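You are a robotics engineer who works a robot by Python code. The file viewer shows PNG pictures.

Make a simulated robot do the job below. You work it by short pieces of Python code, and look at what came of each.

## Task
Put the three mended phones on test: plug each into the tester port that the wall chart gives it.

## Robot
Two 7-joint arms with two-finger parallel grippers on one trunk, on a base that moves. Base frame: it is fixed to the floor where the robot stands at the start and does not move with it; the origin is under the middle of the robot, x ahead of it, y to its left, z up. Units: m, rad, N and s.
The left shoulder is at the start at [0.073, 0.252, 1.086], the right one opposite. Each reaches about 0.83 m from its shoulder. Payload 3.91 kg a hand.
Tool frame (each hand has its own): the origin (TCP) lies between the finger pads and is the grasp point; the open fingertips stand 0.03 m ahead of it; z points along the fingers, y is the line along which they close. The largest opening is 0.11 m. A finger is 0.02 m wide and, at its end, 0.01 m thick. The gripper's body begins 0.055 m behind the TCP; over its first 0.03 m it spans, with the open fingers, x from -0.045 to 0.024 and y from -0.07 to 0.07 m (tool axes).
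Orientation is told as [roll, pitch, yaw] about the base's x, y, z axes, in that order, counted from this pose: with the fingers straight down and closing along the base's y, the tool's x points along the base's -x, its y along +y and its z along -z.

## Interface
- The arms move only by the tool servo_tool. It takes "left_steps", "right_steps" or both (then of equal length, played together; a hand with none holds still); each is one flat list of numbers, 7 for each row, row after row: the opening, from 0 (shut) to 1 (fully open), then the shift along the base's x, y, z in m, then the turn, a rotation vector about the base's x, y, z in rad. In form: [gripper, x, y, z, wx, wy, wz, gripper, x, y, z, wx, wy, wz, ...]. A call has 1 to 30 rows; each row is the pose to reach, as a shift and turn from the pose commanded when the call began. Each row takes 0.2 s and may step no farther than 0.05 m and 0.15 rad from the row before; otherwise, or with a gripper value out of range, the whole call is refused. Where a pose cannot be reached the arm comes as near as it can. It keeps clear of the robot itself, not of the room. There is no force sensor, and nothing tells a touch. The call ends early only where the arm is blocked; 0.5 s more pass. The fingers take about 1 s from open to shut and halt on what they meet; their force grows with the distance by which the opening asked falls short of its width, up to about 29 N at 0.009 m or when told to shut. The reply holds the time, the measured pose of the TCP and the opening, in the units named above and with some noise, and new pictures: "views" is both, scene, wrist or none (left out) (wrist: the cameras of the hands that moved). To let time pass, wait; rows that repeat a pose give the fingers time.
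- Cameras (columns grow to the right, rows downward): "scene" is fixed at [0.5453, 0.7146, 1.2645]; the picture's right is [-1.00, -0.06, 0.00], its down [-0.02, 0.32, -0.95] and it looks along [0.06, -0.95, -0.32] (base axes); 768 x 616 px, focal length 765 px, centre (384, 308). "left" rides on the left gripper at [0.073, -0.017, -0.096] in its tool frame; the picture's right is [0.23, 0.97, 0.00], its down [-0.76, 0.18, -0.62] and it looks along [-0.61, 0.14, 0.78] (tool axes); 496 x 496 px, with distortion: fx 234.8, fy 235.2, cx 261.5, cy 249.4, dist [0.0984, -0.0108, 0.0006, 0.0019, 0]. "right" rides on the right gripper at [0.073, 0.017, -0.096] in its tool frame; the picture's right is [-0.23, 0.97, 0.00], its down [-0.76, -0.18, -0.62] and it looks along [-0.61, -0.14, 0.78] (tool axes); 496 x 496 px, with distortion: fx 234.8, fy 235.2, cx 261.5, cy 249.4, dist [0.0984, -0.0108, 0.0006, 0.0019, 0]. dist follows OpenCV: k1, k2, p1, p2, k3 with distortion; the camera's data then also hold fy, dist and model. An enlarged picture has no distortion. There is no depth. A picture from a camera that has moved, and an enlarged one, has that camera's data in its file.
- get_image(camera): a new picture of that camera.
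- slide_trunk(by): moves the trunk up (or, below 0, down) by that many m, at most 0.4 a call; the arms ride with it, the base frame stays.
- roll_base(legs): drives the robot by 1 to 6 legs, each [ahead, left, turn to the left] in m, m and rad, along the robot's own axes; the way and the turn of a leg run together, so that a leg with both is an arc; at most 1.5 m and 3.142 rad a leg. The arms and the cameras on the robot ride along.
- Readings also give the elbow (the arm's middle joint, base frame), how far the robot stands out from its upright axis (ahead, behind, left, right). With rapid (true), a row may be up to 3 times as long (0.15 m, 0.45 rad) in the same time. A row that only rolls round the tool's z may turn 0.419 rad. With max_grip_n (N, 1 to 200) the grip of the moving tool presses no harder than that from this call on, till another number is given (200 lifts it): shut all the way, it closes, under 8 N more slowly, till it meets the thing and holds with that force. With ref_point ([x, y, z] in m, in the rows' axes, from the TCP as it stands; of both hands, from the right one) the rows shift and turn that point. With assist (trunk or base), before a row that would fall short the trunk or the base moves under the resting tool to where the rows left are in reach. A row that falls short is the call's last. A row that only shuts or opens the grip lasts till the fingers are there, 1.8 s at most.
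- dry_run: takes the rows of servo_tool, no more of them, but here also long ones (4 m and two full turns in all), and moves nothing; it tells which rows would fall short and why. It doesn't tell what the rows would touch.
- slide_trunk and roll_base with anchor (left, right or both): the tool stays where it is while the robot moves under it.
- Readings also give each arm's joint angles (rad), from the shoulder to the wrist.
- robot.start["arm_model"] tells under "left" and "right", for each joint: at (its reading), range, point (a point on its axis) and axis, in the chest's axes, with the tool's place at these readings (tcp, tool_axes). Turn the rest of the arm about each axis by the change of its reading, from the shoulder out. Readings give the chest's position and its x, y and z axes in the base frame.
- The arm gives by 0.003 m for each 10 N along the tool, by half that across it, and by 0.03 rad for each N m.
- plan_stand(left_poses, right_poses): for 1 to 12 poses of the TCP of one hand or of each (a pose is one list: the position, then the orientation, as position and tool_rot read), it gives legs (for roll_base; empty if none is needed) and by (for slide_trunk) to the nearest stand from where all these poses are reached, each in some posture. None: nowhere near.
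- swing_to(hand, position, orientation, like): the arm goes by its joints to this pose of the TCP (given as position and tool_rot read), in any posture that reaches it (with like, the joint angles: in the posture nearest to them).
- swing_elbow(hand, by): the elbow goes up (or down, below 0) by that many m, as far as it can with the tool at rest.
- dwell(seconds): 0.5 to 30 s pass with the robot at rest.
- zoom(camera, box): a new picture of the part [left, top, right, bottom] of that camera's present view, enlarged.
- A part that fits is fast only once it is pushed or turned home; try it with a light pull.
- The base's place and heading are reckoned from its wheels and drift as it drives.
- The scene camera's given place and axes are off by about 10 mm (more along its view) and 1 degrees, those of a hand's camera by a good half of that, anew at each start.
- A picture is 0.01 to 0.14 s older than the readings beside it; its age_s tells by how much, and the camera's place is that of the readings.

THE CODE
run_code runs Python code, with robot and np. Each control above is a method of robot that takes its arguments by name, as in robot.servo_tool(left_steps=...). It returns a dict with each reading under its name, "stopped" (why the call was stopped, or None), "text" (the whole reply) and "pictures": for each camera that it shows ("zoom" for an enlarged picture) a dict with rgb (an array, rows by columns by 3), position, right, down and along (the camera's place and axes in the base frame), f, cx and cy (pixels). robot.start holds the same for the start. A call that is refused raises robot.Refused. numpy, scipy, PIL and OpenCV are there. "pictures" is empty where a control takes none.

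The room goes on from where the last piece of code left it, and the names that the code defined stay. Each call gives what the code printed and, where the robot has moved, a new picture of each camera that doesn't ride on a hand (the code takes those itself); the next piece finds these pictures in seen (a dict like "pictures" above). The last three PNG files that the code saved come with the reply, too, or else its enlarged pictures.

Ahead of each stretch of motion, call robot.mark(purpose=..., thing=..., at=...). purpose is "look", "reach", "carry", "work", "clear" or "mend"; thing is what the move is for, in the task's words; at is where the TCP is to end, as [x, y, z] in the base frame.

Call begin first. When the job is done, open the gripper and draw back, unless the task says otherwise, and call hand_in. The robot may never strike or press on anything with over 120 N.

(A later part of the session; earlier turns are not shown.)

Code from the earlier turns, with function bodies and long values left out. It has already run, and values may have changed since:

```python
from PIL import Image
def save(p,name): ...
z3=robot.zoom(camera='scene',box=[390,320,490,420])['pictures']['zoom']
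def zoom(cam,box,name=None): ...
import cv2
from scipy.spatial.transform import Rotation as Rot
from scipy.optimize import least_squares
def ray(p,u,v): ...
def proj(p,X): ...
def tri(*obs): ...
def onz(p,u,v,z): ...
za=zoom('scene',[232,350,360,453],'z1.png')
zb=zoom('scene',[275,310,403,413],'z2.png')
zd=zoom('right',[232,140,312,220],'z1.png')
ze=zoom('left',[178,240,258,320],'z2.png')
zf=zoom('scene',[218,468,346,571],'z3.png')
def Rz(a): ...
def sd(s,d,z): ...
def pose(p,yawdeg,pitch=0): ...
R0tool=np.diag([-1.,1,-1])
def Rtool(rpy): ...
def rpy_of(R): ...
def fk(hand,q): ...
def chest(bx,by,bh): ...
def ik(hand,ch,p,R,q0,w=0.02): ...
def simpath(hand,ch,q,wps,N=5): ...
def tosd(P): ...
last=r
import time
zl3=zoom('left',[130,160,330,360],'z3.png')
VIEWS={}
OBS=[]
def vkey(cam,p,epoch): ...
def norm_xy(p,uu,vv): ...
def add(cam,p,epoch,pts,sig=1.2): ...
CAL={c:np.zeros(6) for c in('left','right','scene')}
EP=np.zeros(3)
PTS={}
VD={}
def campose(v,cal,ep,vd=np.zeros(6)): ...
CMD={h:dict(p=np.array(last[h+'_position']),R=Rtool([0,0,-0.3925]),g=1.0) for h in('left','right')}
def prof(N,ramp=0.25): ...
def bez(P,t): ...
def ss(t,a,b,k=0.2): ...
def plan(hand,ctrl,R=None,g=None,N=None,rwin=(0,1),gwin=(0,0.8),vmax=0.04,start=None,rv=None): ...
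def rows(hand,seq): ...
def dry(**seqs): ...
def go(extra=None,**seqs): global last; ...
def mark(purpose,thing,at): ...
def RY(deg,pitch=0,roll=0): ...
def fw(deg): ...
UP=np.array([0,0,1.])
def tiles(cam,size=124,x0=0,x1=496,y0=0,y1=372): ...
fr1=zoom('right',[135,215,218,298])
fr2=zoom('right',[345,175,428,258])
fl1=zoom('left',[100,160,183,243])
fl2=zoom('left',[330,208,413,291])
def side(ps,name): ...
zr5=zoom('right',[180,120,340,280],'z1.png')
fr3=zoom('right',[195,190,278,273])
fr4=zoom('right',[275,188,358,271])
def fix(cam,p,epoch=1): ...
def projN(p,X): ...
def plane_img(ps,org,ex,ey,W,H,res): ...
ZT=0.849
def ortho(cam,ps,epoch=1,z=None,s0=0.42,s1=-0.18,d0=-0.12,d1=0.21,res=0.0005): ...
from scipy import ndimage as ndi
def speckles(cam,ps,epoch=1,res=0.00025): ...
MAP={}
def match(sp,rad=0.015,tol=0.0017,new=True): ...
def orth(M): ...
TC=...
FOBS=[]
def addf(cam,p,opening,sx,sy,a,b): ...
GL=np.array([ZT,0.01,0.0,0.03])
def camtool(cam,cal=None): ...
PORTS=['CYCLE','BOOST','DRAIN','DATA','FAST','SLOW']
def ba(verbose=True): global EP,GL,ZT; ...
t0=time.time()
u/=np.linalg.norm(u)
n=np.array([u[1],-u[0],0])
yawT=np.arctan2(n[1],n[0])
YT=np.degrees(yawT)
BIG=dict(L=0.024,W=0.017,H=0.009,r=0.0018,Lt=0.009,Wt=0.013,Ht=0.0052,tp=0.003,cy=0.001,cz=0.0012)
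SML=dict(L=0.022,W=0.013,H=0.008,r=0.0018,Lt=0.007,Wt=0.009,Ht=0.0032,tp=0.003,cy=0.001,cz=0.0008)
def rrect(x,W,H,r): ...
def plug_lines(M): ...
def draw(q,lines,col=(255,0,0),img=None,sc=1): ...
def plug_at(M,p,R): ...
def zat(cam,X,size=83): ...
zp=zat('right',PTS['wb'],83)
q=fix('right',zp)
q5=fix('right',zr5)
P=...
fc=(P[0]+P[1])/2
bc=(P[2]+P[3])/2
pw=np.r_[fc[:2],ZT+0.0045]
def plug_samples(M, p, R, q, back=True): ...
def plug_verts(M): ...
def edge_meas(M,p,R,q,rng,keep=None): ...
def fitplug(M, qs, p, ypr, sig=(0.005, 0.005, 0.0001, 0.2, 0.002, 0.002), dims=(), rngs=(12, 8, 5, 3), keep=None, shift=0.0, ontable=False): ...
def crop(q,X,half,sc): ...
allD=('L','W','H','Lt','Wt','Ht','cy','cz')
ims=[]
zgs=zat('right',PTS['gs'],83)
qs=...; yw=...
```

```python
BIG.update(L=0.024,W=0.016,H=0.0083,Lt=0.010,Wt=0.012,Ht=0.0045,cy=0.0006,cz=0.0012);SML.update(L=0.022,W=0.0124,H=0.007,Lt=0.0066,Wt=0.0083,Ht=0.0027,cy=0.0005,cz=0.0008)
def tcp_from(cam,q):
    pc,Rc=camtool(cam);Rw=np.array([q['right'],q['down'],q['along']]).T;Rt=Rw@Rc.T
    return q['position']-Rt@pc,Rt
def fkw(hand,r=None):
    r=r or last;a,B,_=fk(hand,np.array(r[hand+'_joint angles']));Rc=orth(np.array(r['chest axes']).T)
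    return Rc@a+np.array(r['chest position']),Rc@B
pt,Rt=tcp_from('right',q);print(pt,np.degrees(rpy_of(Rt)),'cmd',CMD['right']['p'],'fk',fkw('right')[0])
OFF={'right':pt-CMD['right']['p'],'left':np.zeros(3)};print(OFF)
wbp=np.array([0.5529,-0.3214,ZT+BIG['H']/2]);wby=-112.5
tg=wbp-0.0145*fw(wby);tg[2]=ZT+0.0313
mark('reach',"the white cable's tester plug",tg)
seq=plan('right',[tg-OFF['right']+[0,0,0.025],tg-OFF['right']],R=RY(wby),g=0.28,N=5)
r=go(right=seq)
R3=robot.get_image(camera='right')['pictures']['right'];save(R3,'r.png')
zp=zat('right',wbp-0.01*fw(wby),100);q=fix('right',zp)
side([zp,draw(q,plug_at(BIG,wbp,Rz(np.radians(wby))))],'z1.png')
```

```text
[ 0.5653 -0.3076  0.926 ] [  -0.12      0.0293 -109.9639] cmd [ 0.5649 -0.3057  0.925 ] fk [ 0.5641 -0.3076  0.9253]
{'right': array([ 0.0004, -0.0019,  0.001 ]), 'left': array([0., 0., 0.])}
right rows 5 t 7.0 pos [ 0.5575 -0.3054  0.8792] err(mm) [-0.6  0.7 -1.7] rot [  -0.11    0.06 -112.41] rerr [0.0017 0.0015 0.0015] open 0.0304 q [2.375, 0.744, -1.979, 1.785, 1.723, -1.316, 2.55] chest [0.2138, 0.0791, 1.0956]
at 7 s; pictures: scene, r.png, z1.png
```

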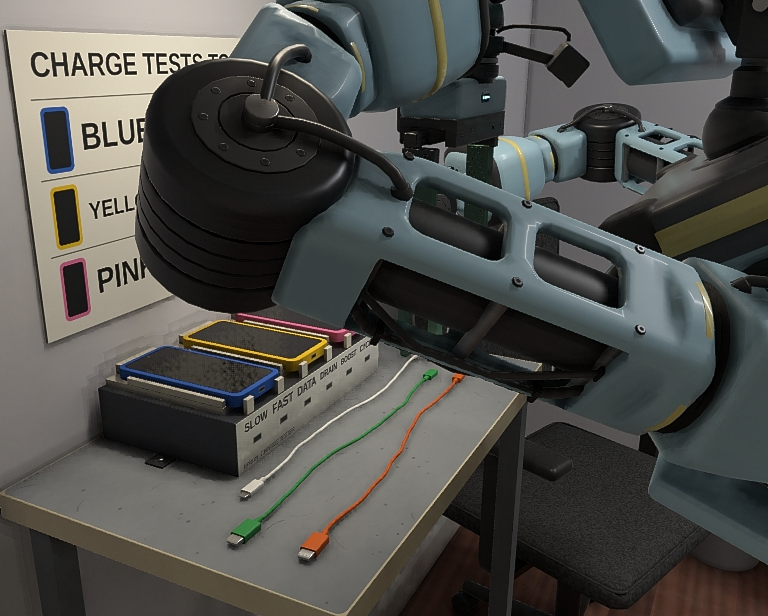

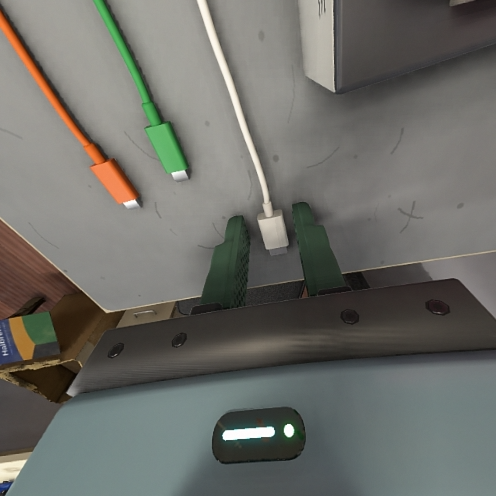

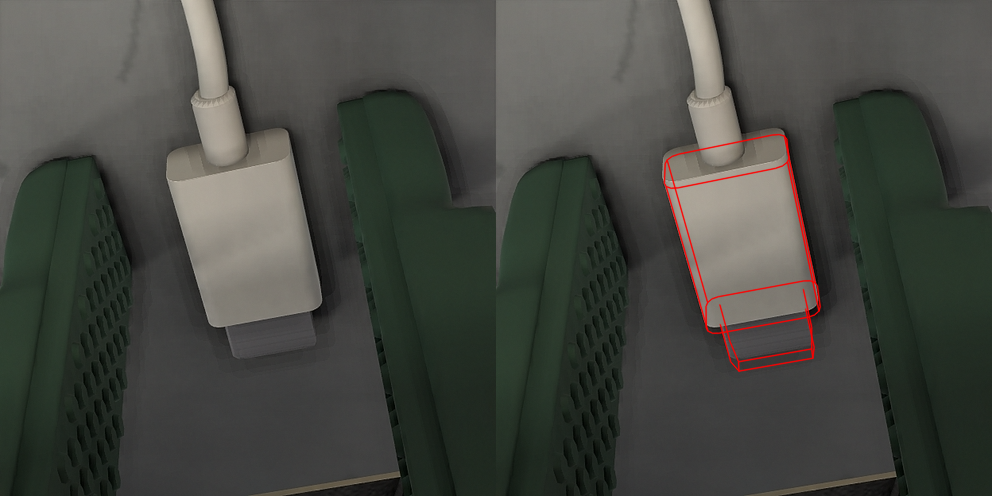

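```python
TR3=tiles('right',y1=248)
sp=speckles('right',TR3);match(sp,rad=0.005);ba()
q=fix('right',zp);pt,Rt=tcp_from('right',q);print('tcp',pt,np.degrees(rpy_of(Rt)),'tip gap',pt[2]-0.03-ZT,'cmd',CMD['right']['p'],'fk',fkw('right')[0])
wbp[2]=ZT+BIG['H']/2
Mx,pp,ypr,R,sh=fitplug(BIG,[q],wbp,[np.radians(wby),0,0],dims=allD,ontable=True)
print({k:round(float(v)*1e3,2) for k,v in Mx.items()},pp,np.degrees(ypr),'in tool',Rt.T@(pp-pt))
side([zp,draw(q,plug_at(Mx,pp,R))],'z1.png')
```

```text
speckles 9 matched 9 shift [-0.0003 -0.001 ]
cost 45.87511673286977 n 540 ep [0.0025 0.0046 0.0088] GL [0.8504 0.0097 0.0007 0.03  ] +- [0.0009 0.0001 0.0002 0.0004]
left [ 0.0006  0.0014  0.0048  0.0029  0.002  -0.003 ] +- [0.0003 0.0004 0.0007 0.0019 0.0018 0.0014]
right [-0.0046 -0.0023 -0.0113  0.0009 -0.0094  0.003 ] +- [0.0003 0.0004 0.0008 0.0018 0.0015 0.0013]
scene [-0.001   0.0002  0.002   0.0065  0.0032 -0.0121] +- [0.002  0.0013 0.0018 0.0018 0.0024 0.002 ]
BOOST [ 0.6443 -0.1742  0.8805] +- [0.0005 0.0006 0.0009]
CYCLE [ 0.6255 -0.2205  0.8805] +- [0.0005 0.0006 0.0009]
DATA [ 0.682  -0.0817  0.8805] +- [0.0006 0.0006 0.0009]
DRAIN [ 0.6631 -0.1279  0.8805] +- [0.0005 0.0006 0.0009]
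FAST [ 0.7008 -0.0354  0.8805] +- [0.0006 0.0006 0.0009]
SLOW [0.7196 0.0108 0.8805] +- [0.0007 0.0007 0.0009]
blue [ 0.7174 -0.0096  0.9273] +- [0.0008 0.0012 0.001 ]
gb [0.7013 0.1379 0.859 ] +- [0.001  0.0009 0.0012]
gs [ 0.5405 -0.2361  0.8576] +- [0.0006 0.0006 0.0013]
ob [0.637  0.1531 0.8585] +- [0.0009 0.0009 0.0012]
os [ 0.5024 -0.2318  0.8581] +- [0.0006 0.0006 0.0013]
pink [ 0.6385 -0.204   0.9275] +- [0.0006 0.0009 0.001 ]
wb [ 0.5565 -0.3095  0.8592] +- [0.0007 0.0007 0.0014]
ws [0.7135 0.0666 0.857 ] +- [0.001  0.0009 0.0012]
yellow [ 0.6782 -0.1073  0.9272] +- [0.0006 0.0006 0.0009]
('scene', np.float64(0.5453), np.float64(0.7146), np.float64(1.2645)) 42 vd [ 0.     -0.     -0.     -0.0001  0.0002  0.    ]
('right', np.float64(0.3591), np.float64(-0.2365), np.float64(1.3016)) 45 vd [-0.0001  0.0004 -0.      0.001   0.0003  0.0007]
('left', np.float64(0.2687), np.float64(0.1127), np.float64(1.2411)) 14 vd [ 0.0001 -0.0003 -0.0004 -0.      0.0007 -0.0002]
('right', np.float64(0.4045), np.float64(-0.2527), np.float64(1.3019)) 34 vd [-0.0003 -0.0003 -0.0005 -0.0012  0.0005 -0.    ]
('left', np.float64(0.4548), np.float64(0.1022), np.float64(1.24)) 42 vd [-0.0001  0.0004  0.0008  0.0001 -0.0006 -0.0002]
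('right', np.float64(0.6061), np.float64(-0.2454), np.float64(1.0223)) 11 vd [ 0.0005  0.0004  0.0001  0.0004 -0.0003  0.0008]
('right', np.float64(0.6022), np.float64(-0.2447), np.float64(0.9769)) 9 vd [-0.0001 -0.0006  0.0001 -0.0006 -0.     -0.0011]
finger res [-0.8 -0.7  0.5  0.6  0.2  0.6 -0.1 -0.2 -0.1 -0.  -0.1 -0.6  0.   0.6  0.3 -0.  -0.1  0.6 -0.  -0.3 -0.1 -0.3]
tcp [ 0.558  -0.3059  0.8809] [  -0.2      -0.1189 -112.4593] tip gap 0.00042871546983580533 cmd [ 0.5581 -0.3061  0.8809] fk [ 0.5564 -0.3069  0.8795]
{'L': 24.02, 'W': 15.97, 'H': 8.23, 'r': 1.8, 'Lt': 9.61, 'Wt': 11.92, 'Ht': 4.46, 'tp': 3.0, 'cy': 0.91, 'cz': 2.13} [ 0.5529 -0.3212  0.8546] [-112.514    -0.0002   -0.0038] in tool [-0.016   0.0013  0.0263]
at 7 s; pictures: z1.png
```

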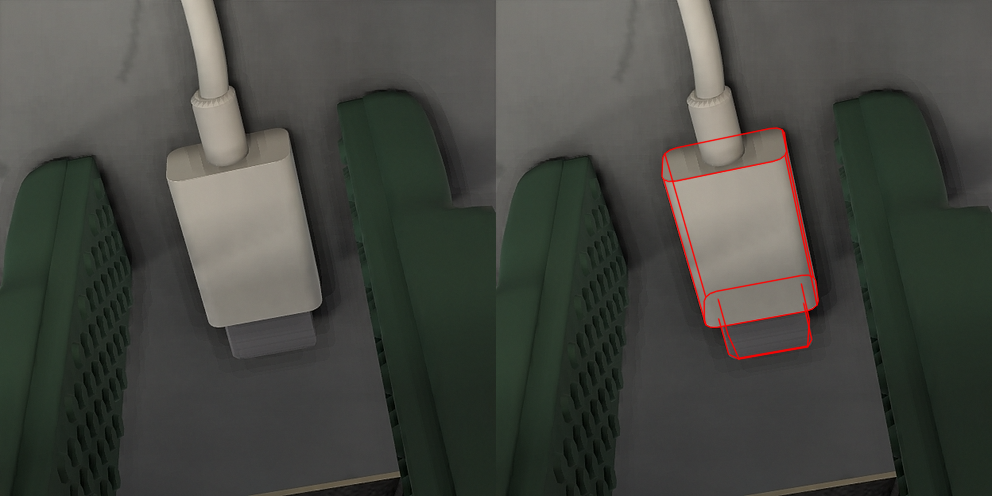

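```python
BIG.update(H=0.0082,Lt=0.0096,cy=0.0009,cz=0.0018)
OFF['right']=np.array([0.0001,-0.0005,0.0003])
def hold(hand,g=None,k=1,dp=None):
    c=CMD[hand];return [dict(p=c['p']+(0 if dp is None else dp),R=c['R'],g=c['g'] if g is None else g) for _ in range(k)]
dp=Rt@np.array([-0.001,0.0013,-0.0004])
mark('reach',"the white cable's tester plug",CMD['right']['p']+dp)
r=go(right=hold('right',0.2,1,dp)+hold('right',0.0,1,dp))
zp=zat('right',wbp-0.01*fw(wby),100);TR4=tiles('right',y1=248)
sp=speckles('right',TR4);match(sp,rad=0.005);ba(False)
q=fix('right',zp);pt,Rt=tcp_from('right',q);print('tcp',pt,np.degrees(rpy_of(Rt)),'tip gap',pt[2]-0.03-ZT)
wbp[2]=ZT+BIG['H']/2
Mx,pp,ypr,R,sh=fitplug(BIG,[q],wbp,[np.radians(wby),0,0],sig=(.005,.005,.0005,.2,.02,.02))
print(pp,np.degrees(ypr),'in tool',Rt.T@(pp-pt))
HELD={'right':(Rt.T@(pp-pt),Rt.T@R)}
side([zp,draw(q,plug_at(Mx,pp,R))],'z1.png')
```

```text
right rows 2 t 7.7 pos [ 0.5582 -0.3057  0.8816] err(mm) [-0.7  1.9  0.3] rot [  -0.23   -0.06 -112.3 ] rerr [0.0006 0.0041 0.0035] open 0.0149 q [2.377, 0.744, -1.977, 1.78, 1.726, -1.319, 2.545] chest [0.2138, 0.079, 1.0956]
speckles 12 matched 12 shift [-0.0009  0.0003]
tcp [ 0.5593 -0.3071  0.8815] [  -0.2198   -0.0619 -112.3998] tip gap 0.0014934191332615088
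[ 0.5527 -0.3223  0.8543] [-112.5875    0.0718   -0.4055] in tool [-0.0165 -0.0003  0.0272]
at 8 s; pictures: scene, z1.png
```

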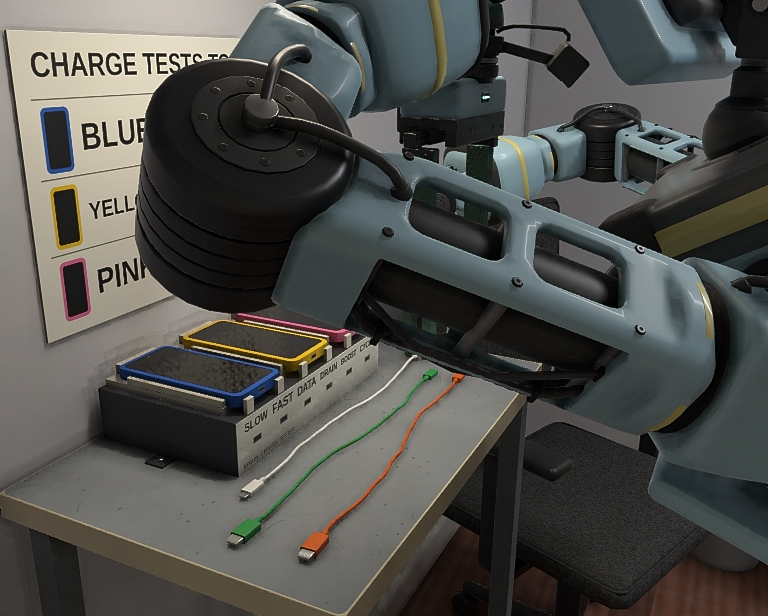

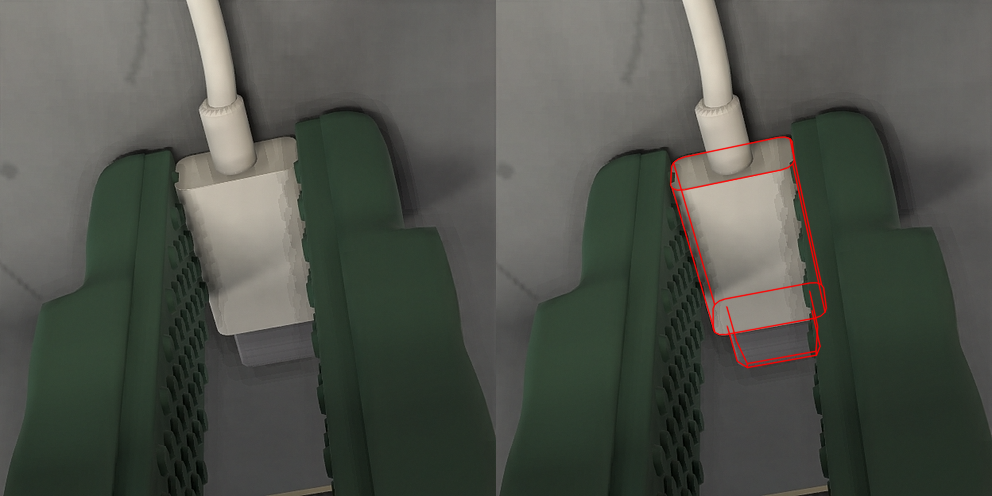

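```python
O=PTS['CYCLE'].copy();u=PTS['SLOW']-PTS['CYCLE'];u[2]=0;u/=np.linalg.norm(u);n=np.array([u[1],-u[0],0]);yawT=np.arctan2(n[1],n[0]);YT=np.degrees(yawT)
zheld=zp;qheld=q
Rg=RY(YT);tg=PTS['CYCLE']-0.018*n-Rg@HELD['right'][0];print(tg,tosd(tg),tosd(CMD['right']['p']))
c=CMD['right']['p']
seq=plan('right',[c+[0,0,0.07],tg+[0,0,0.035]-0.045*n-0.02*u,tg-OFF['right']],R=Rg,rwin=(0.08,0.92))
for s in seq: print(tosd(s['p']),np.round(np.degrees(rpy_of(s['R'])[2])))
mark('carry',"the white cable's tester plug, to the CYCLE port",tg)
r=go(right=seq)
R4=robot.get_image(camera='right')['pictures']['right'];save(R4,'r.png')
zp=zat('right',PTS['CYCLE']-0.018*n,110);q=fix('right',zp);pt,Rt=tcp_from('right',q)
side([zp,draw(q,plug_at(BIG,pt+Rt@HELD['right'][0],Rt@HELD['right'][1]))],'z1.png')
```

```text
[ 0.5938 -0.2074  0.9073] [0.0003 0.0345 0.9073] [-0.1057  0.0291  0.8813]
[-0.1056  0.0292  0.8837] -112.0
[-0.1053  0.0293  0.8885] -112.0
[-0.1043  0.0299  0.8958] -109.0
[-0.1014  0.0315  0.9052] -103.0
[-0.0959  0.0344  0.9152] -95.0
[-0.088   0.0381  0.9233] -87.0
[-0.0786  0.0422  0.929 ] -79.0
[-0.068   0.0462  0.9325] -71.0
[-0.0567  0.0497  0.9338] -63.0
[-0.0452  0.0522  0.9333] -55.0
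[-0.0336  0.0533  0.9309] -48.0
[-0.0226  0.0524  0.9268] -40.0
[-0.0128  0.0492  0.9212] -32.0
[-0.006   0.0444  0.9156] -26.0
[-0.0022  0.0399  0.9112] -23.0
[-0.0001  0.0365  0.9084] -22.0
[0.0007 0.0348 0.907 ] -22.0
right rows 17 t 11.4 pos [ 0.5936 -0.207   0.9082] err(mm) [-0.1 -0.1  1.2] rot [ -0.06  -0.11 -22.4 ] rerr [-0.0017 -0.0015 -0.0044] open 0.0149 q [2.33, 0.51, -1.834, 1.73, 1.74, -1.393, 1.18] chest [0.2146, 0.0797, 1.0975]
at 11 s; pictures: scene, r.png, z1.png
```

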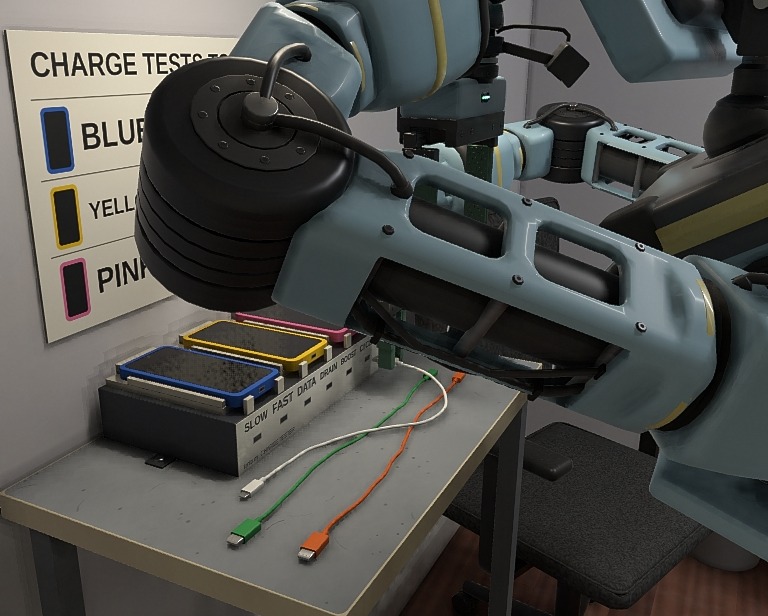

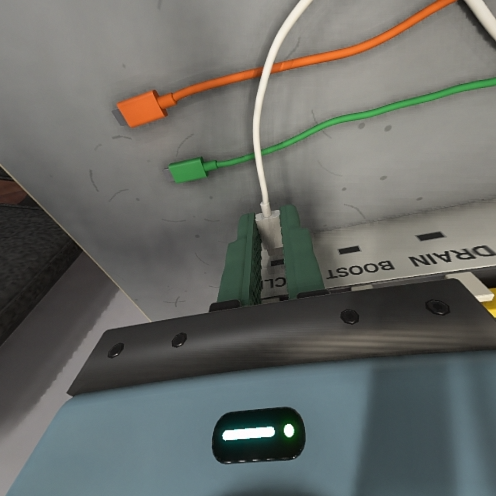

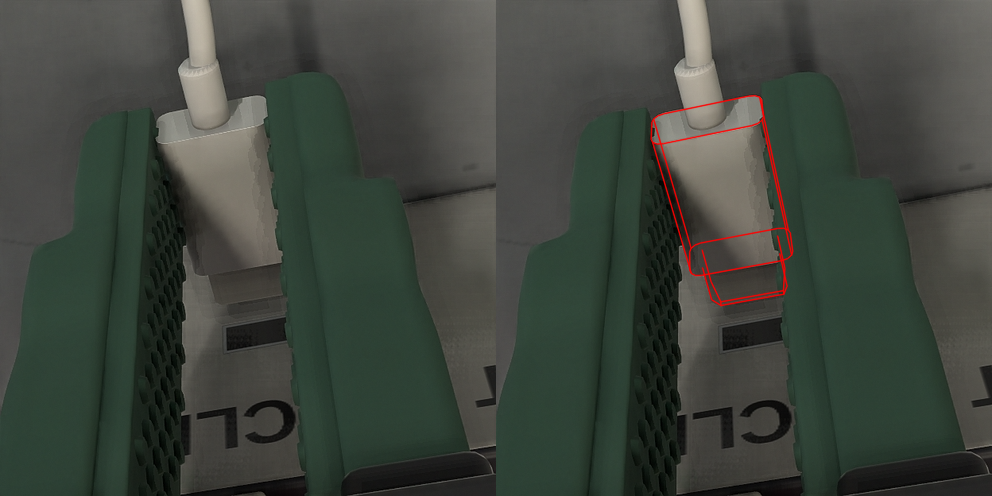

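```python
zq=zp
zB=zat('right',PTS['BOOST'],83);zD=zat('right',PTS['DRAIN'],83);zC=zat('right',PTS['CYCLE'],83)
TR5=tiles('right',y1=248)
sp=speckles('right',TR5);match(sp,rad=0.005)
def face_img(q,X,w=0.03,h=0.016,res=0.0001):
    return plane_img([q],X+u*w/2+UP*h/2-(-u-UP)*res*0.5*-1,-u,-UP,int(w/res),int(h/res),res)
side([zC,zB,zD],'z1.png')
def brt(im): return np.clip(im.astype(float)*220/max(1,np.percentile(im,98)),0,255).astype(np.uint8)
side([brt(face_img(fix('right',z),PTS[m])) for z,m in((zC,'CYCLE'),(zB,'BOOST'),(zD,'DRAIN'))]+[brt(face_img(fix('scene',za,0),PTS['FAST'])),brt(face_img(fix('scene',za,0),PTS['blue']))],'z2.png')
```

```text
speckles 12 matched 7 shift [0.0009 0.0007]
at 11 s; pictures: z1.png, z2.png
```

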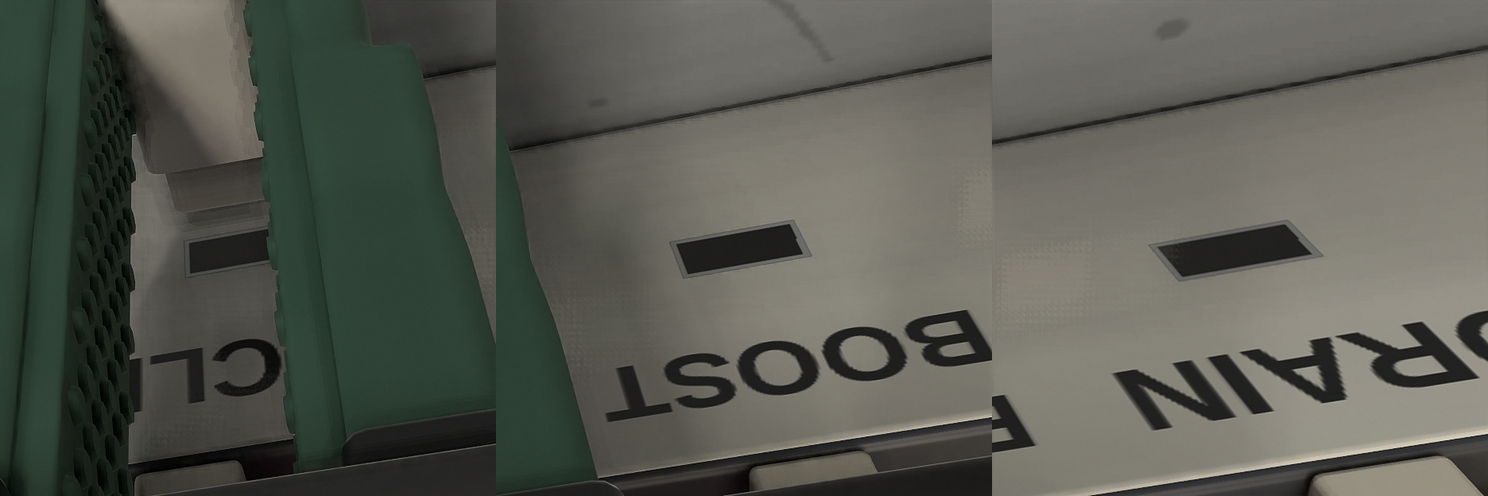

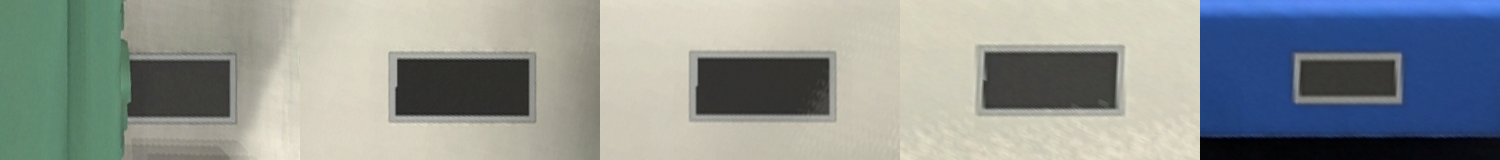

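```python
def face_img(q,X,w=0.03,h=0.016,res=0.0001):
    W=int(round(w/res))+1;H=int(round(h/res))+1
    return plane_img([q],X+u*w/2+UP*h/2,-u,-UP,W,H,res)
def find_port(cam,z,name,epoch=1,sides='lrtb',addobs=True,rng=25,sig=0.00012):
    q=fix(cam,z,epoch);X=PTS[name];im=face_img(q,X);g=ndi.gaussian_filter(im.astype(float).min(2) if name in PORTS else im.astype(float).mean(2),1.0);g=np.log(g+8)
    hw,hh=(66,28.5) if name in PORTS else (47.5,18.5)
    gy,gx=np.gradient(g);best=(-1,0,0)
    xs=np.linspace(-hw+5 if 'l' in sides else 5,hw-5 if 'r' in sides else -5,25);ys=np.linspace(-hh+4,hh-4,11)
    def score(dx,dy):
        s=0;mc=lambda a,y,x:np.clip(ndi.map_coordinates(a,[80+dy+y+0*x,150+dx+x+0*y],order=1),-0.3,0.3).mean()
        if 'l' in sides: s-=mc(gx,ys,-hw)
        if 'r' in sides: s+=mc(gx,ys,hw)
        if 't' in sides: s-=mc(gy,-hh,xs)
        if 'b' in sides: s+=mc(gy,hh,xs)
        return s
    best=max((score(dx,dy),dx,dy) for dx in range(-rng,rng+1,2) for dy in range(-rng,rng+1,2))
    best=max((score(best[1]+dx,best[2]+dy),best[1]+dx,best[2]+dy) for dx in np.arange(-2,2.1,.25) for dy in np.arange(-2,2.1,.25))
    _,dx,dy=best;Y=X-u*dx*1e-4-UP*dy*1e-4
    c=(Y-q['position'])@np.array([q['right'],q['down'],q['along']]).T;k=vkey(cam,z,epoch)
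    if addobs:
        OBS[:]=[o for o in OBS if not(o[0]==k and o[1]==name)];OBS.append((k,name,c[0]/c[2],c[1]/c[2],max(sig*0.7/c[2],0.4/z['f'])))
    v=brt(im).copy();cv2.rectangle(v,(int(round(150+dx-hw)),int(round(80+dy-hh))),(int(round(150+dx+hw)),int(round(80+dy+hh))),(255,0,0),1)
    return v
vs=[find_port('right',zC,'CYCLE',sides='rtb'),find_port('right',zB,'BOOST'),find_port('right',zD,'DRAIN')]
v2=[find_port('scene',za,m,0) for m in ['SLOW','FAST','DATA','DRAIN','BOOST','blue','yellow']]+[find_port('scene',zb,m,0) for m in['CYCLE','pink']]
Image.fromarray(np.vstack([np.hstack(vs),np.hstack(v2[:3]),np.hstack(v2[3:6]),np.hstack(v2[6:])])).save('z1.png')
ba()
def frame():
    global O,u,n,yawT,YT
    O=PTS['CYCLE'].copy();u=PTS['SLOW']-PTS['CYCLE'];u[2]=0;u/=np.linalg.norm(u);n=np.array([u[1],-u[0],0]);yawT=np.arctan2(n[1],n[0]);YT=np.degrees(yawT)
frame()
def align(hand,z,name,M):
    q=fix(hand,z);pt,Rt=tcp_from(hand,q);pf=pt+Rt@HELD[hand][0];Rp=Rt@HELD[hand][1];tip=pf+Rp[:,0]*M['Lt']
    e=tip-PTS[name];ypr=np.degrees(Rot.from_matrix(Rp).as_euler('ZYX'))
    print(name,'tip error mm: along u %.2f, up %.2f, gap %.2f'%(e@u*1e3,e[2]*1e3,-e@n*1e3),'yaw err %.2f pitch %.2f roll %.2f'%(ypr[0]-YT,ypr[1],ypr[2]),'tcp-cmd',np.round((pt-CMD[hand]['p'])*1e3,1))
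    return e,Rp,pt,Rt
e,Rp,pt,Rt=align('right',zq,'CYCLE',BIG)
```

```text
cost 52.63572017376167 n 596 ep [0.0022 0.0043 0.0086] GL [0.8496 0.0096 0.0006 0.03  ] +- [0.0008 0.0001 0.0002 0.0004]
left [ 0.0005  0.0014  0.005   0.003   0.002  -0.0029] +- [0.0003 0.0004 0.0007 0.0019 0.0018 0.0014]
right [-0.0046 -0.0022 -0.011   0.0014 -0.0096  0.0029] +- [0.0002 0.0004 0.0007 0.0016 0.0014 0.0013]
scene [-0.0015  0.0009  0.0014  0.0066  0.0033 -0.012 ] +- [0.0019 0.0012 0.0017 0.0018 0.0024 0.002 ]
BOOST [ 0.6445 -0.1748  0.8796] +- [0.0004 0.0005 0.0008]
CYCLE [ 0.6256 -0.2211  0.8796] +- [0.0004 0.0005 0.0008]
DATA [ 0.6822 -0.0821  0.8797] +- [0.0005 0.0005 0.0008]
DRAIN [ 0.6633 -0.1284  0.8797] +- [0.0004 0.0005 0.0008]
FAST [ 0.701  -0.0358  0.8797] +- [0.0005 0.0005 0.0008]
SLOW [0.7199 0.0105 0.8797] +- [0.0006 0.0006 0.0008]
blue [ 0.7178 -0.0099  0.9266] +- [0.0007 0.0011 0.0009]
gb [0.7016 0.1377 0.8582] +- [0.0009 0.0008 0.0011]
gs [ 0.5405 -0.2366  0.8569] +- [0.0006 0.0006 0.0012]
ob [0.6373 0.153  0.8577] +- [0.0009 0.0009 0.0011]
os [ 0.5024 -0.2322  0.8574] +- [0.0006 0.0006 0.0012]
pink [ 0.6386 -0.2045  0.9265] +- [0.0004 0.0009 0.0008]
wb [ 0.5565 -0.3101  0.8584] +- [0.0007 0.0007 0.0013]
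ws [0.7138 0.0664 0.8562] +- [0.0009 0.0008 0.0011]
yellow [ 0.6783 -0.1077  0.9263] +- [0.0005 0.0006 0.0008]
('scene', np.float64(0.5453), np.float64(0.7146), np.float64(1.2645)) 42 vd [ 0.     -0.     -0.     -0.0001  0.0002  0.    ]
('right', np.float64(0.3591), np.float64(-0.2365), np.float64(1.3016)) 45 vd [-0.0001  0.0003 -0.0001  0.001  -0.      0.0006]
('left', np.float64(0.2687), np.float64(0.1127), np.float64(1.2411)) 14 vd [ 0.0001 -0.0002 -0.0005  0.0001  0.0008 -0.    ]
('right', np.float64(0.4045), np.float64(-0.2527), np.float64(1.3019)) 34 vd [-0.0004 -0.0005 -0.0005 -0.0016  0.0006 -0.0004]
('left', np.float64(0.4548), np.float64(0.1022), np.float64(1.24)) 42 vd [-0.0002  0.0003  0.0006 -0.     -0.0006 -0.0004]
('right', np.float64(0.6061), np.float64(-0.2454), np.float64(1.0223)) 11 vd [ 0.0007  0.0001 -0.0003  0.0003 -0.0004  0.0007]
('right', np.float64(0.6022), np.float64(-0.2447), np.float64(0.9769)) 9 vd [ 0.     -0.0009 -0.0002 -0.0006 -0.0003 -0.0013]
('right', np.float64(0.6038), np.float64(-0.247), np.float64(0.9771)) 12 vd [-0.0005  0.0003  0.0005 -0.0002  0.0002 -0.0007]
('right', np.float64(0.5323), np.float64(-0.1638), np.float64(1.0042)) 10 vd [0.0004 0.0006 0.0004 0.0002 0.0001 0.0017]
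finger res [-0.9 -0.7  0.4  0.5  0.2  0.5 -0.  -0.2 -0.1 -0.1  0.  -0.7 -0.2  0.6  0.2  0.  -0.2  0.6  0.  -0.3 -0.1 -0.4]
CYCLE tip error mm: along u 0.16, up 1.64, gap 8.93 yaw err -0.51 pitch 0.01 roll -0.32 tcp-cmd [-0.4 -0.3  1.5]
at 11 s; pictures: z1.png
```

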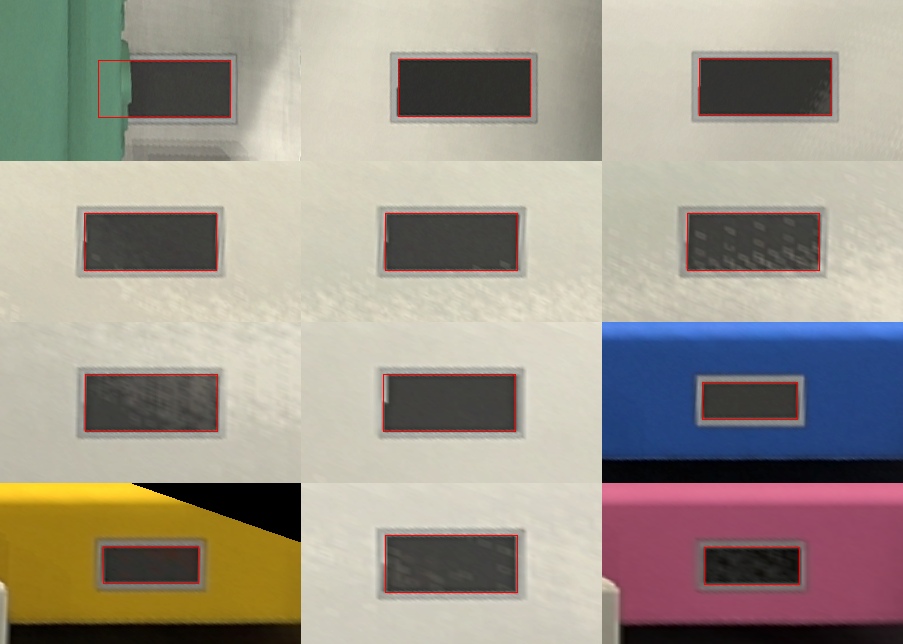

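```python
def refit_held(hand,z,M,keep=None):
    q=fix(hand,z);pt,Rt=tcp_from(hand,q);p0=pt+Rt@HELD[hand][0];yaw=Rot.from_matrix(Rt@HELD[hand][1]).as_euler('ZYX')[0]
    o,d=q['position'],p0-q['position'];p0=o+d*(ZT+M['H']/2-o[2])/d[2]
    Mx,pp,ypr,R,sh=fitplug(M,[q],p0,[yaw,0,0],sig=(.005,.005,.00005,.05,.003,.003),keep=keep,rngs=(6,4,3))
    HELD[hand]=(Rt.T@(pp-pt),Rt.T@R);print('held',HELD[hand][0],np.degrees(Rot.from_matrix(R0tool@HELD[hand][1]).as_euler('ZYX')))
refit_held('right',zheld,BIG)
e,Rp,pt,Rt=align('right',zq,'CYCLE',BIG)
zs=zat('scene',PTS['CYCLE']-0.015*n,128);qs=fix('scene',zs,0)
c=crop(qs,PTS['CYCLE']-0.015*n,160,2)
def rect(X,hw,hh): return np.array([X+a*hw*u+b*hh*UP for a,b in[(1,1),(1,-1),(-1,-1),(-1,1),(1,1)]])
side([c,draw(c,plug_at(BIG,pt+Rt@HELD['right'][0],Rp)+[rect(PTS['CYCLE'],.0066,.00285)])],'z1.png')
```

```text
held [-0.0168 -0.0003  0.0277] [-0.1405  0.0723  0.2038]
CYCLE tip error mm: along u 0.13, up 1.18, gap 8.60 yaw err -0.47 pitch -0.06 roll 0.07 tcp-cmd [-0.4 -0.3  1.5]
at 11 s; pictures: z1.png
```

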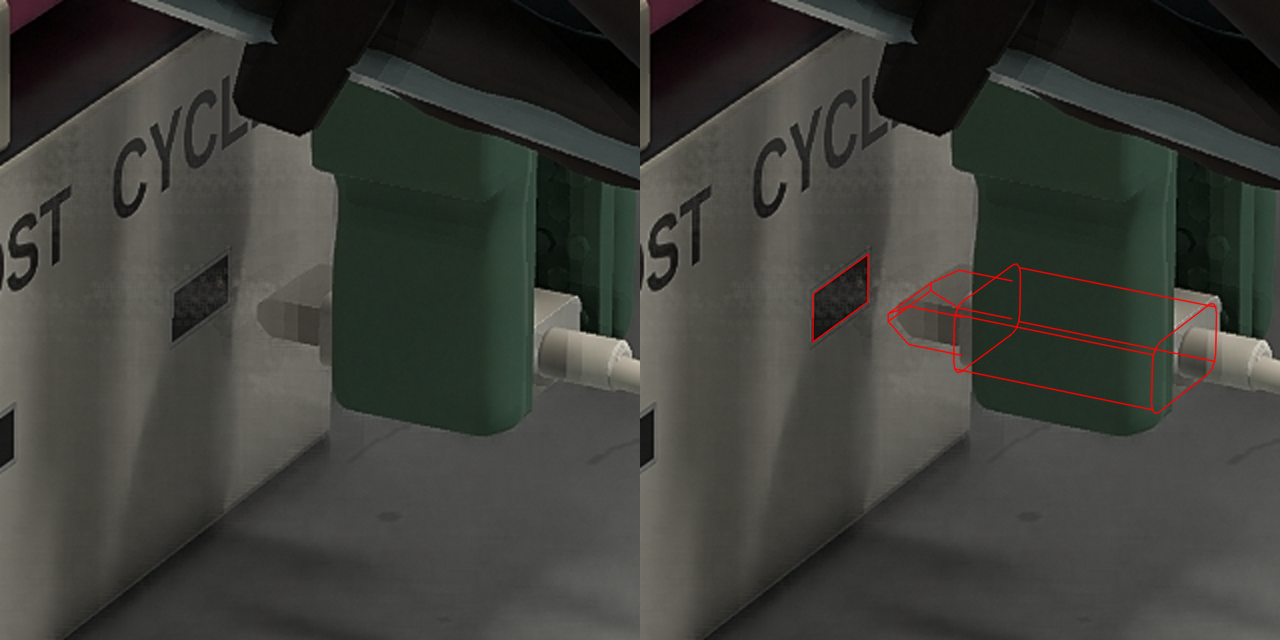

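```python
HELD['right']=(np.array([-0.0164,-0.0003,0.0271]),HELD['right'][1]);BIG['Lt']=0.0094
def insert_seq(hand,name,M,e,Rp,over,N=8,dz=0.,du=0.):
    c=CMD[hand];ypr=Rot.from_matrix(Rp).as_euler('ZYX');dR=Rz(yawT-ypr[0])
    lever=c['R']@(HELD[hand][0]+HELD[hand][1][:,0]*M['Lt']);e2=e+dR@lever-lever
    lat=-(e2@u-du)*u-(e2[2]-dz)*UP;gap=-e2@n;tot=gap+M['Lt']+over;out=[]
    pre=max(gap-0.002,0.001)
    xs=np.r_[pre*np.array([0.3,0.65,1.0]),np.linspace(pre,tot,N-2)[1:]]
    for i,x in enumerate(xs):
        k=min(1,(i+1)/2);out.append(dict(p=c['p']+lat*k+x*n,R=Rot.from_rotvec(Rot.from_matrix(dR).as_rotvec()*k).as_matrix()@c['R'],g=c['g']))
    return out
e,Rp,pt,Rt=align('right',zq,'CYCLE',BIG)
seq=insert_seq('right','CYCLE',BIG,e,Rp,0.002,N=9)
mark('work',"the white cable's tester plug, into the CYCLE port",seq[-1]['p'])
r=go(right=seq)
def look_in(hand,name,M,others=(),scene=True):
    z=zat(hand,PTS[name]-0.012*n,100);T=tiles(hand,y1=248)
    match(speckles(hand,T),rad=0.005,new=False)
    for m in others: find_port(hand,zat(hand,PTS[m],83),m)
    ba(False);frame();e,Rp,pt,Rt=align(hand,z,name,M);q=fix(hand,z);pl=plug_at(M,pt+Rt@HELD[hand][0],Rp)
    side([brt(z['rgb']),draw(q,pl,img=brt(z['rgb']))],'z1.png')
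    if scene:
        zs=zat('scene',PTS[name]-0.015*n,128);c=crop(fix('scene',zs,0),PTS[name]-0.012*n,140,2);side([c,draw(c,pl)],'z2.png')
    return z,e,Rp,pt,Rt
z,e,Rp,pt,Rt=look_in('right','CYCLE',BIG,['BOOST','DRAIN'])
```

```text
CYCLE tip error mm: along u 0.15, up 1.75, gap 9.23 yaw err -0.47 pitch -0.06 roll 0.07 tcp-cmd [-0.4 -0.3  1.5]
right rows 9 t 13.6 pos [ 0.6075 -0.2131  0.9062] err(mm) [-5.2  1.9  1. ] rot [ -0.29   0.69 -21.94] rerr [-0.0002  0.013  -0.0045] open 0.0149 q [2.311, 0.482, -1.827, 1.646, 1.752, -1.412, 1.114] chest [0.213, 0.0802, 1.0969]
speckles 16 matched 13 shift [-0.001   0.0003]
CYCLE tip error mm: along u 0.29, up -0.88, gap -5.78 yaw err 0.08 pitch 0.75 roll -0.16 tcp-cmd [-5.   2.   1.1]
at 14 s; pictures: scene, z1.png, z2.png
```

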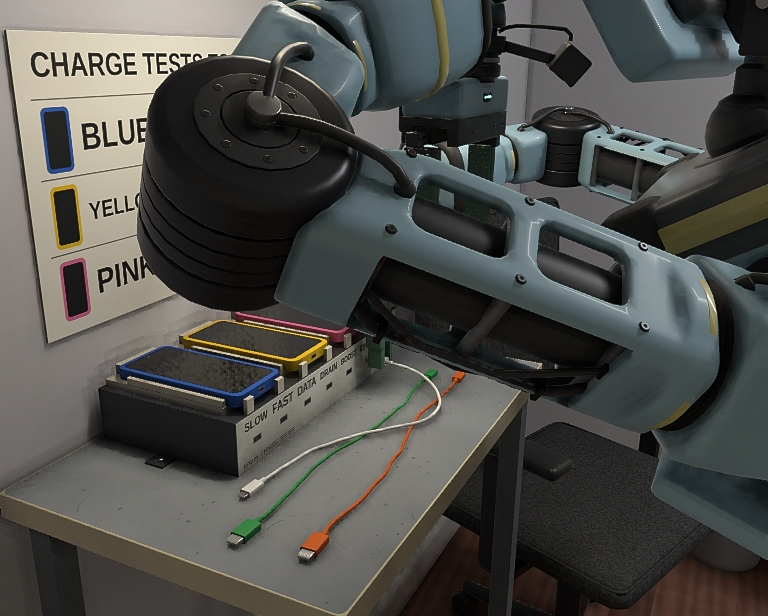

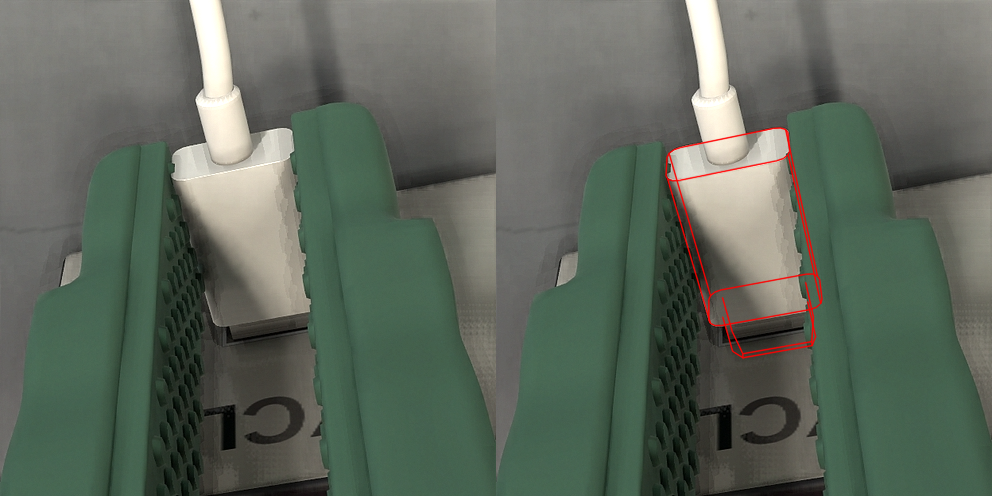

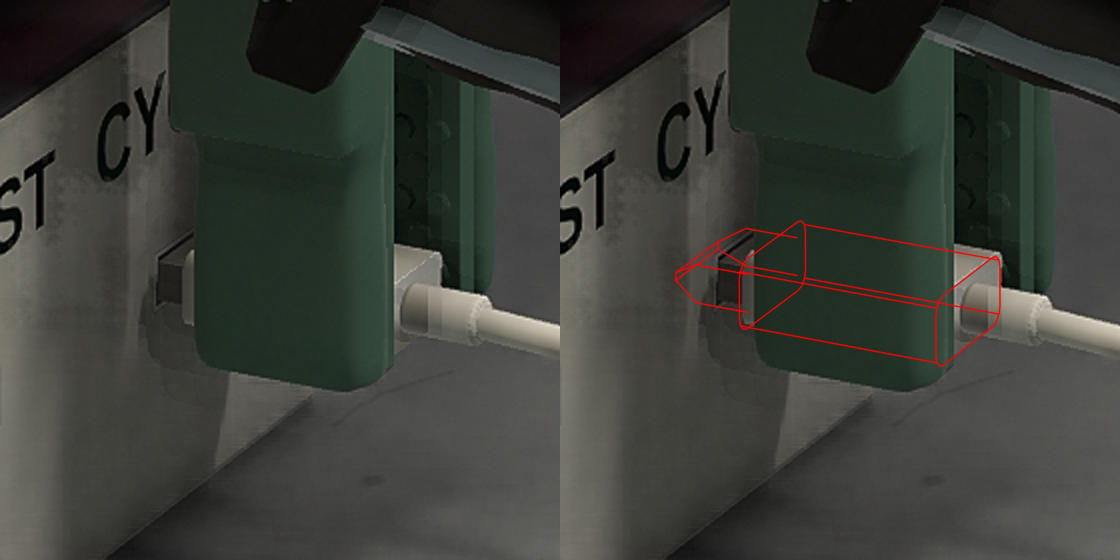

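```python
def nudge(hand,dn=0.,du=0.,dz=0.,dpitch=0.,dyaw=0.,N=3,M=BIG,g=None,start=None):
    c=start or CMD[hand];lever=c['R']@HELD[hand][0];out=[]
    for k in (np.arange(N)+1)/N:
        dR=Rot.from_rotvec(k*(np.radians(dpitch)*u+np.radians(dyaw)*UP)).as_matrix()
        out.append(dict(p=c['p']+k*(dn*n+du*u+dz*UP)+lever-dR@lever,R=dR@c['R'],g=c['g'] if g is None else g))
    return out
seq=nudge('right',dn=0.004,dz=0.0004,dpitch=-0.6,N=3)
mark('work',"the white cable's tester plug, into the CYCLE port",seq[-1]['p'])
r=go(right=seq)
z,e,Rp,pt,Rt=look_in('right','CYCLE',BIG,['BOOST','DRAIN'])
```

```text
right rows 3 t 14.5 pos [ 0.6101 -0.2149  0.9056] err(mm) [-6.1  1.5  0.1] rot [ -0.11   0.29 -21.66] rerr [0.0039 0.0151 0.0004] open 0.0149 q [2.307, 0.482, -1.826, 1.634, 1.747, -1.407, 1.101] chest [0.2129, 0.0804, 1.0969]
speckles 15 matched 12 shift [0.001  0.0015]
CYCLE tip error mm: along u 0.16, up -0.40, gap -9.93 yaw err 0.24 pitch 0.23 roll 0.22 tcp-cmd [-5.   1.3  0.8]
at 15 s; pictures: scene, z1.png, z2.png
```

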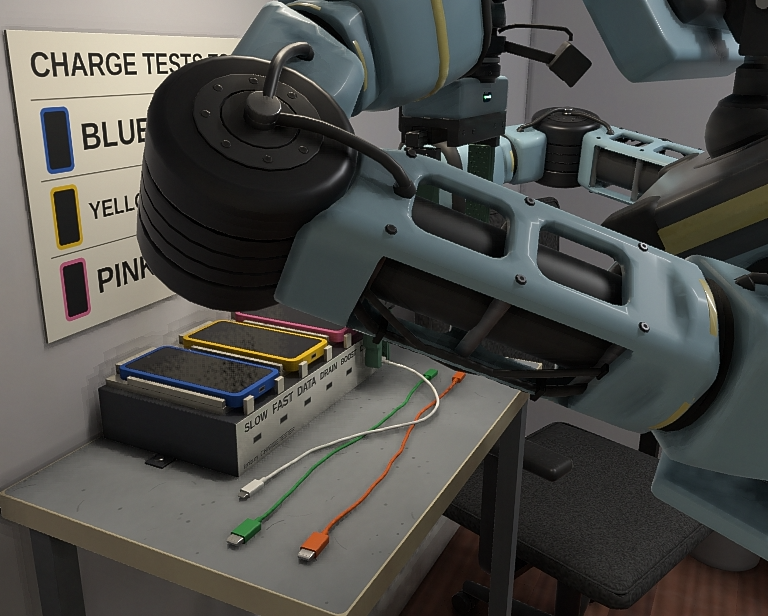

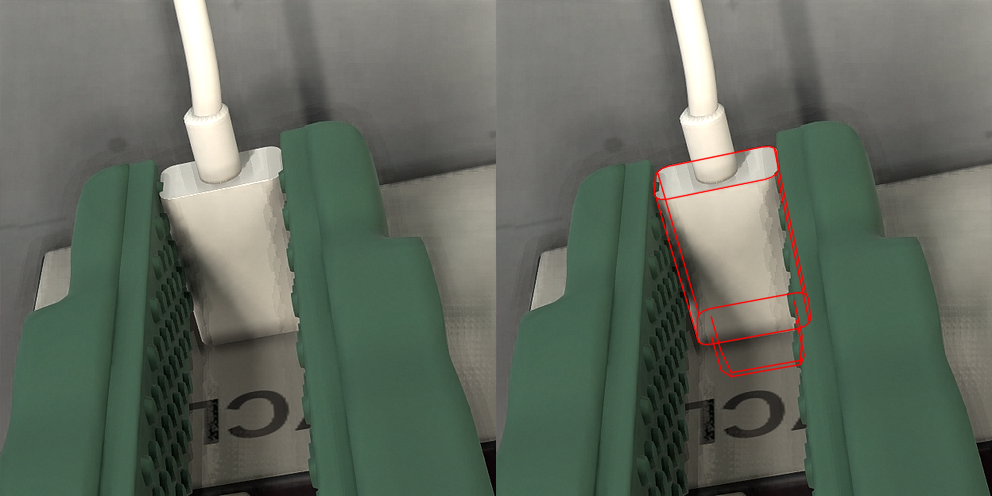

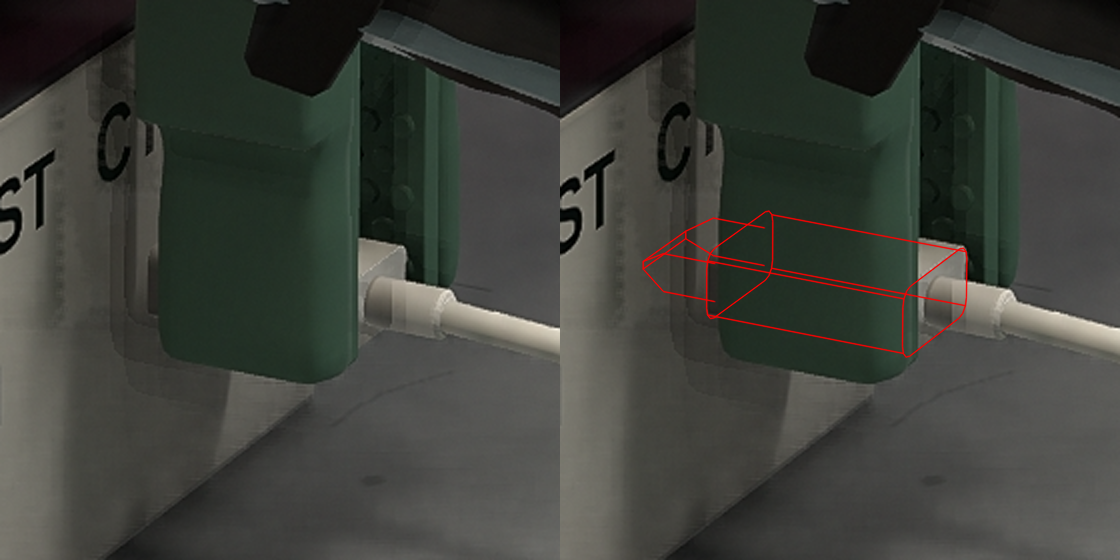

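```python
zhome=z
s1=nudge('right',dn=0.002,N=2);s2=nudge('right',dn=-0.0088,dz=0.0002,dpitch=0.6,N=4,start=s1[-1])
mark('work',"the white cable's tester plug: press home and try with a light pull",s2[-1]['p'])
r=go(right=s1+s2)
z,e,Rp,pt,Rt=look_in('right','CYCLE',BIG,['BOOST','DRAIN'])
```

```text
right rows 6 t 16.0 pos [ 0.6099 -0.2148  0.9055] err(mm) [-0.2 -0.8 -0.3] rot [ -0.06  -0.29 -21.77] rerr [-0.0028 -0.0043 -0.0016] open 0.0149 q [2.311, 0.489, -1.824, 1.653, 1.735, -1.403, 1.117] chest [0.215, 0.0807, 1.0979]
speckles 14 matched 11 shift [-0.0004  0.0013]
CYCLE tip error mm: along u 0.15, up -0.55, gap -10.05 yaw err 0.19 pitch -0.10 roll 0.10 tcp-cmd [ 1.1 -1.2  0.1]
at 16 s; pictures: scene, z1.png, z2.png
```

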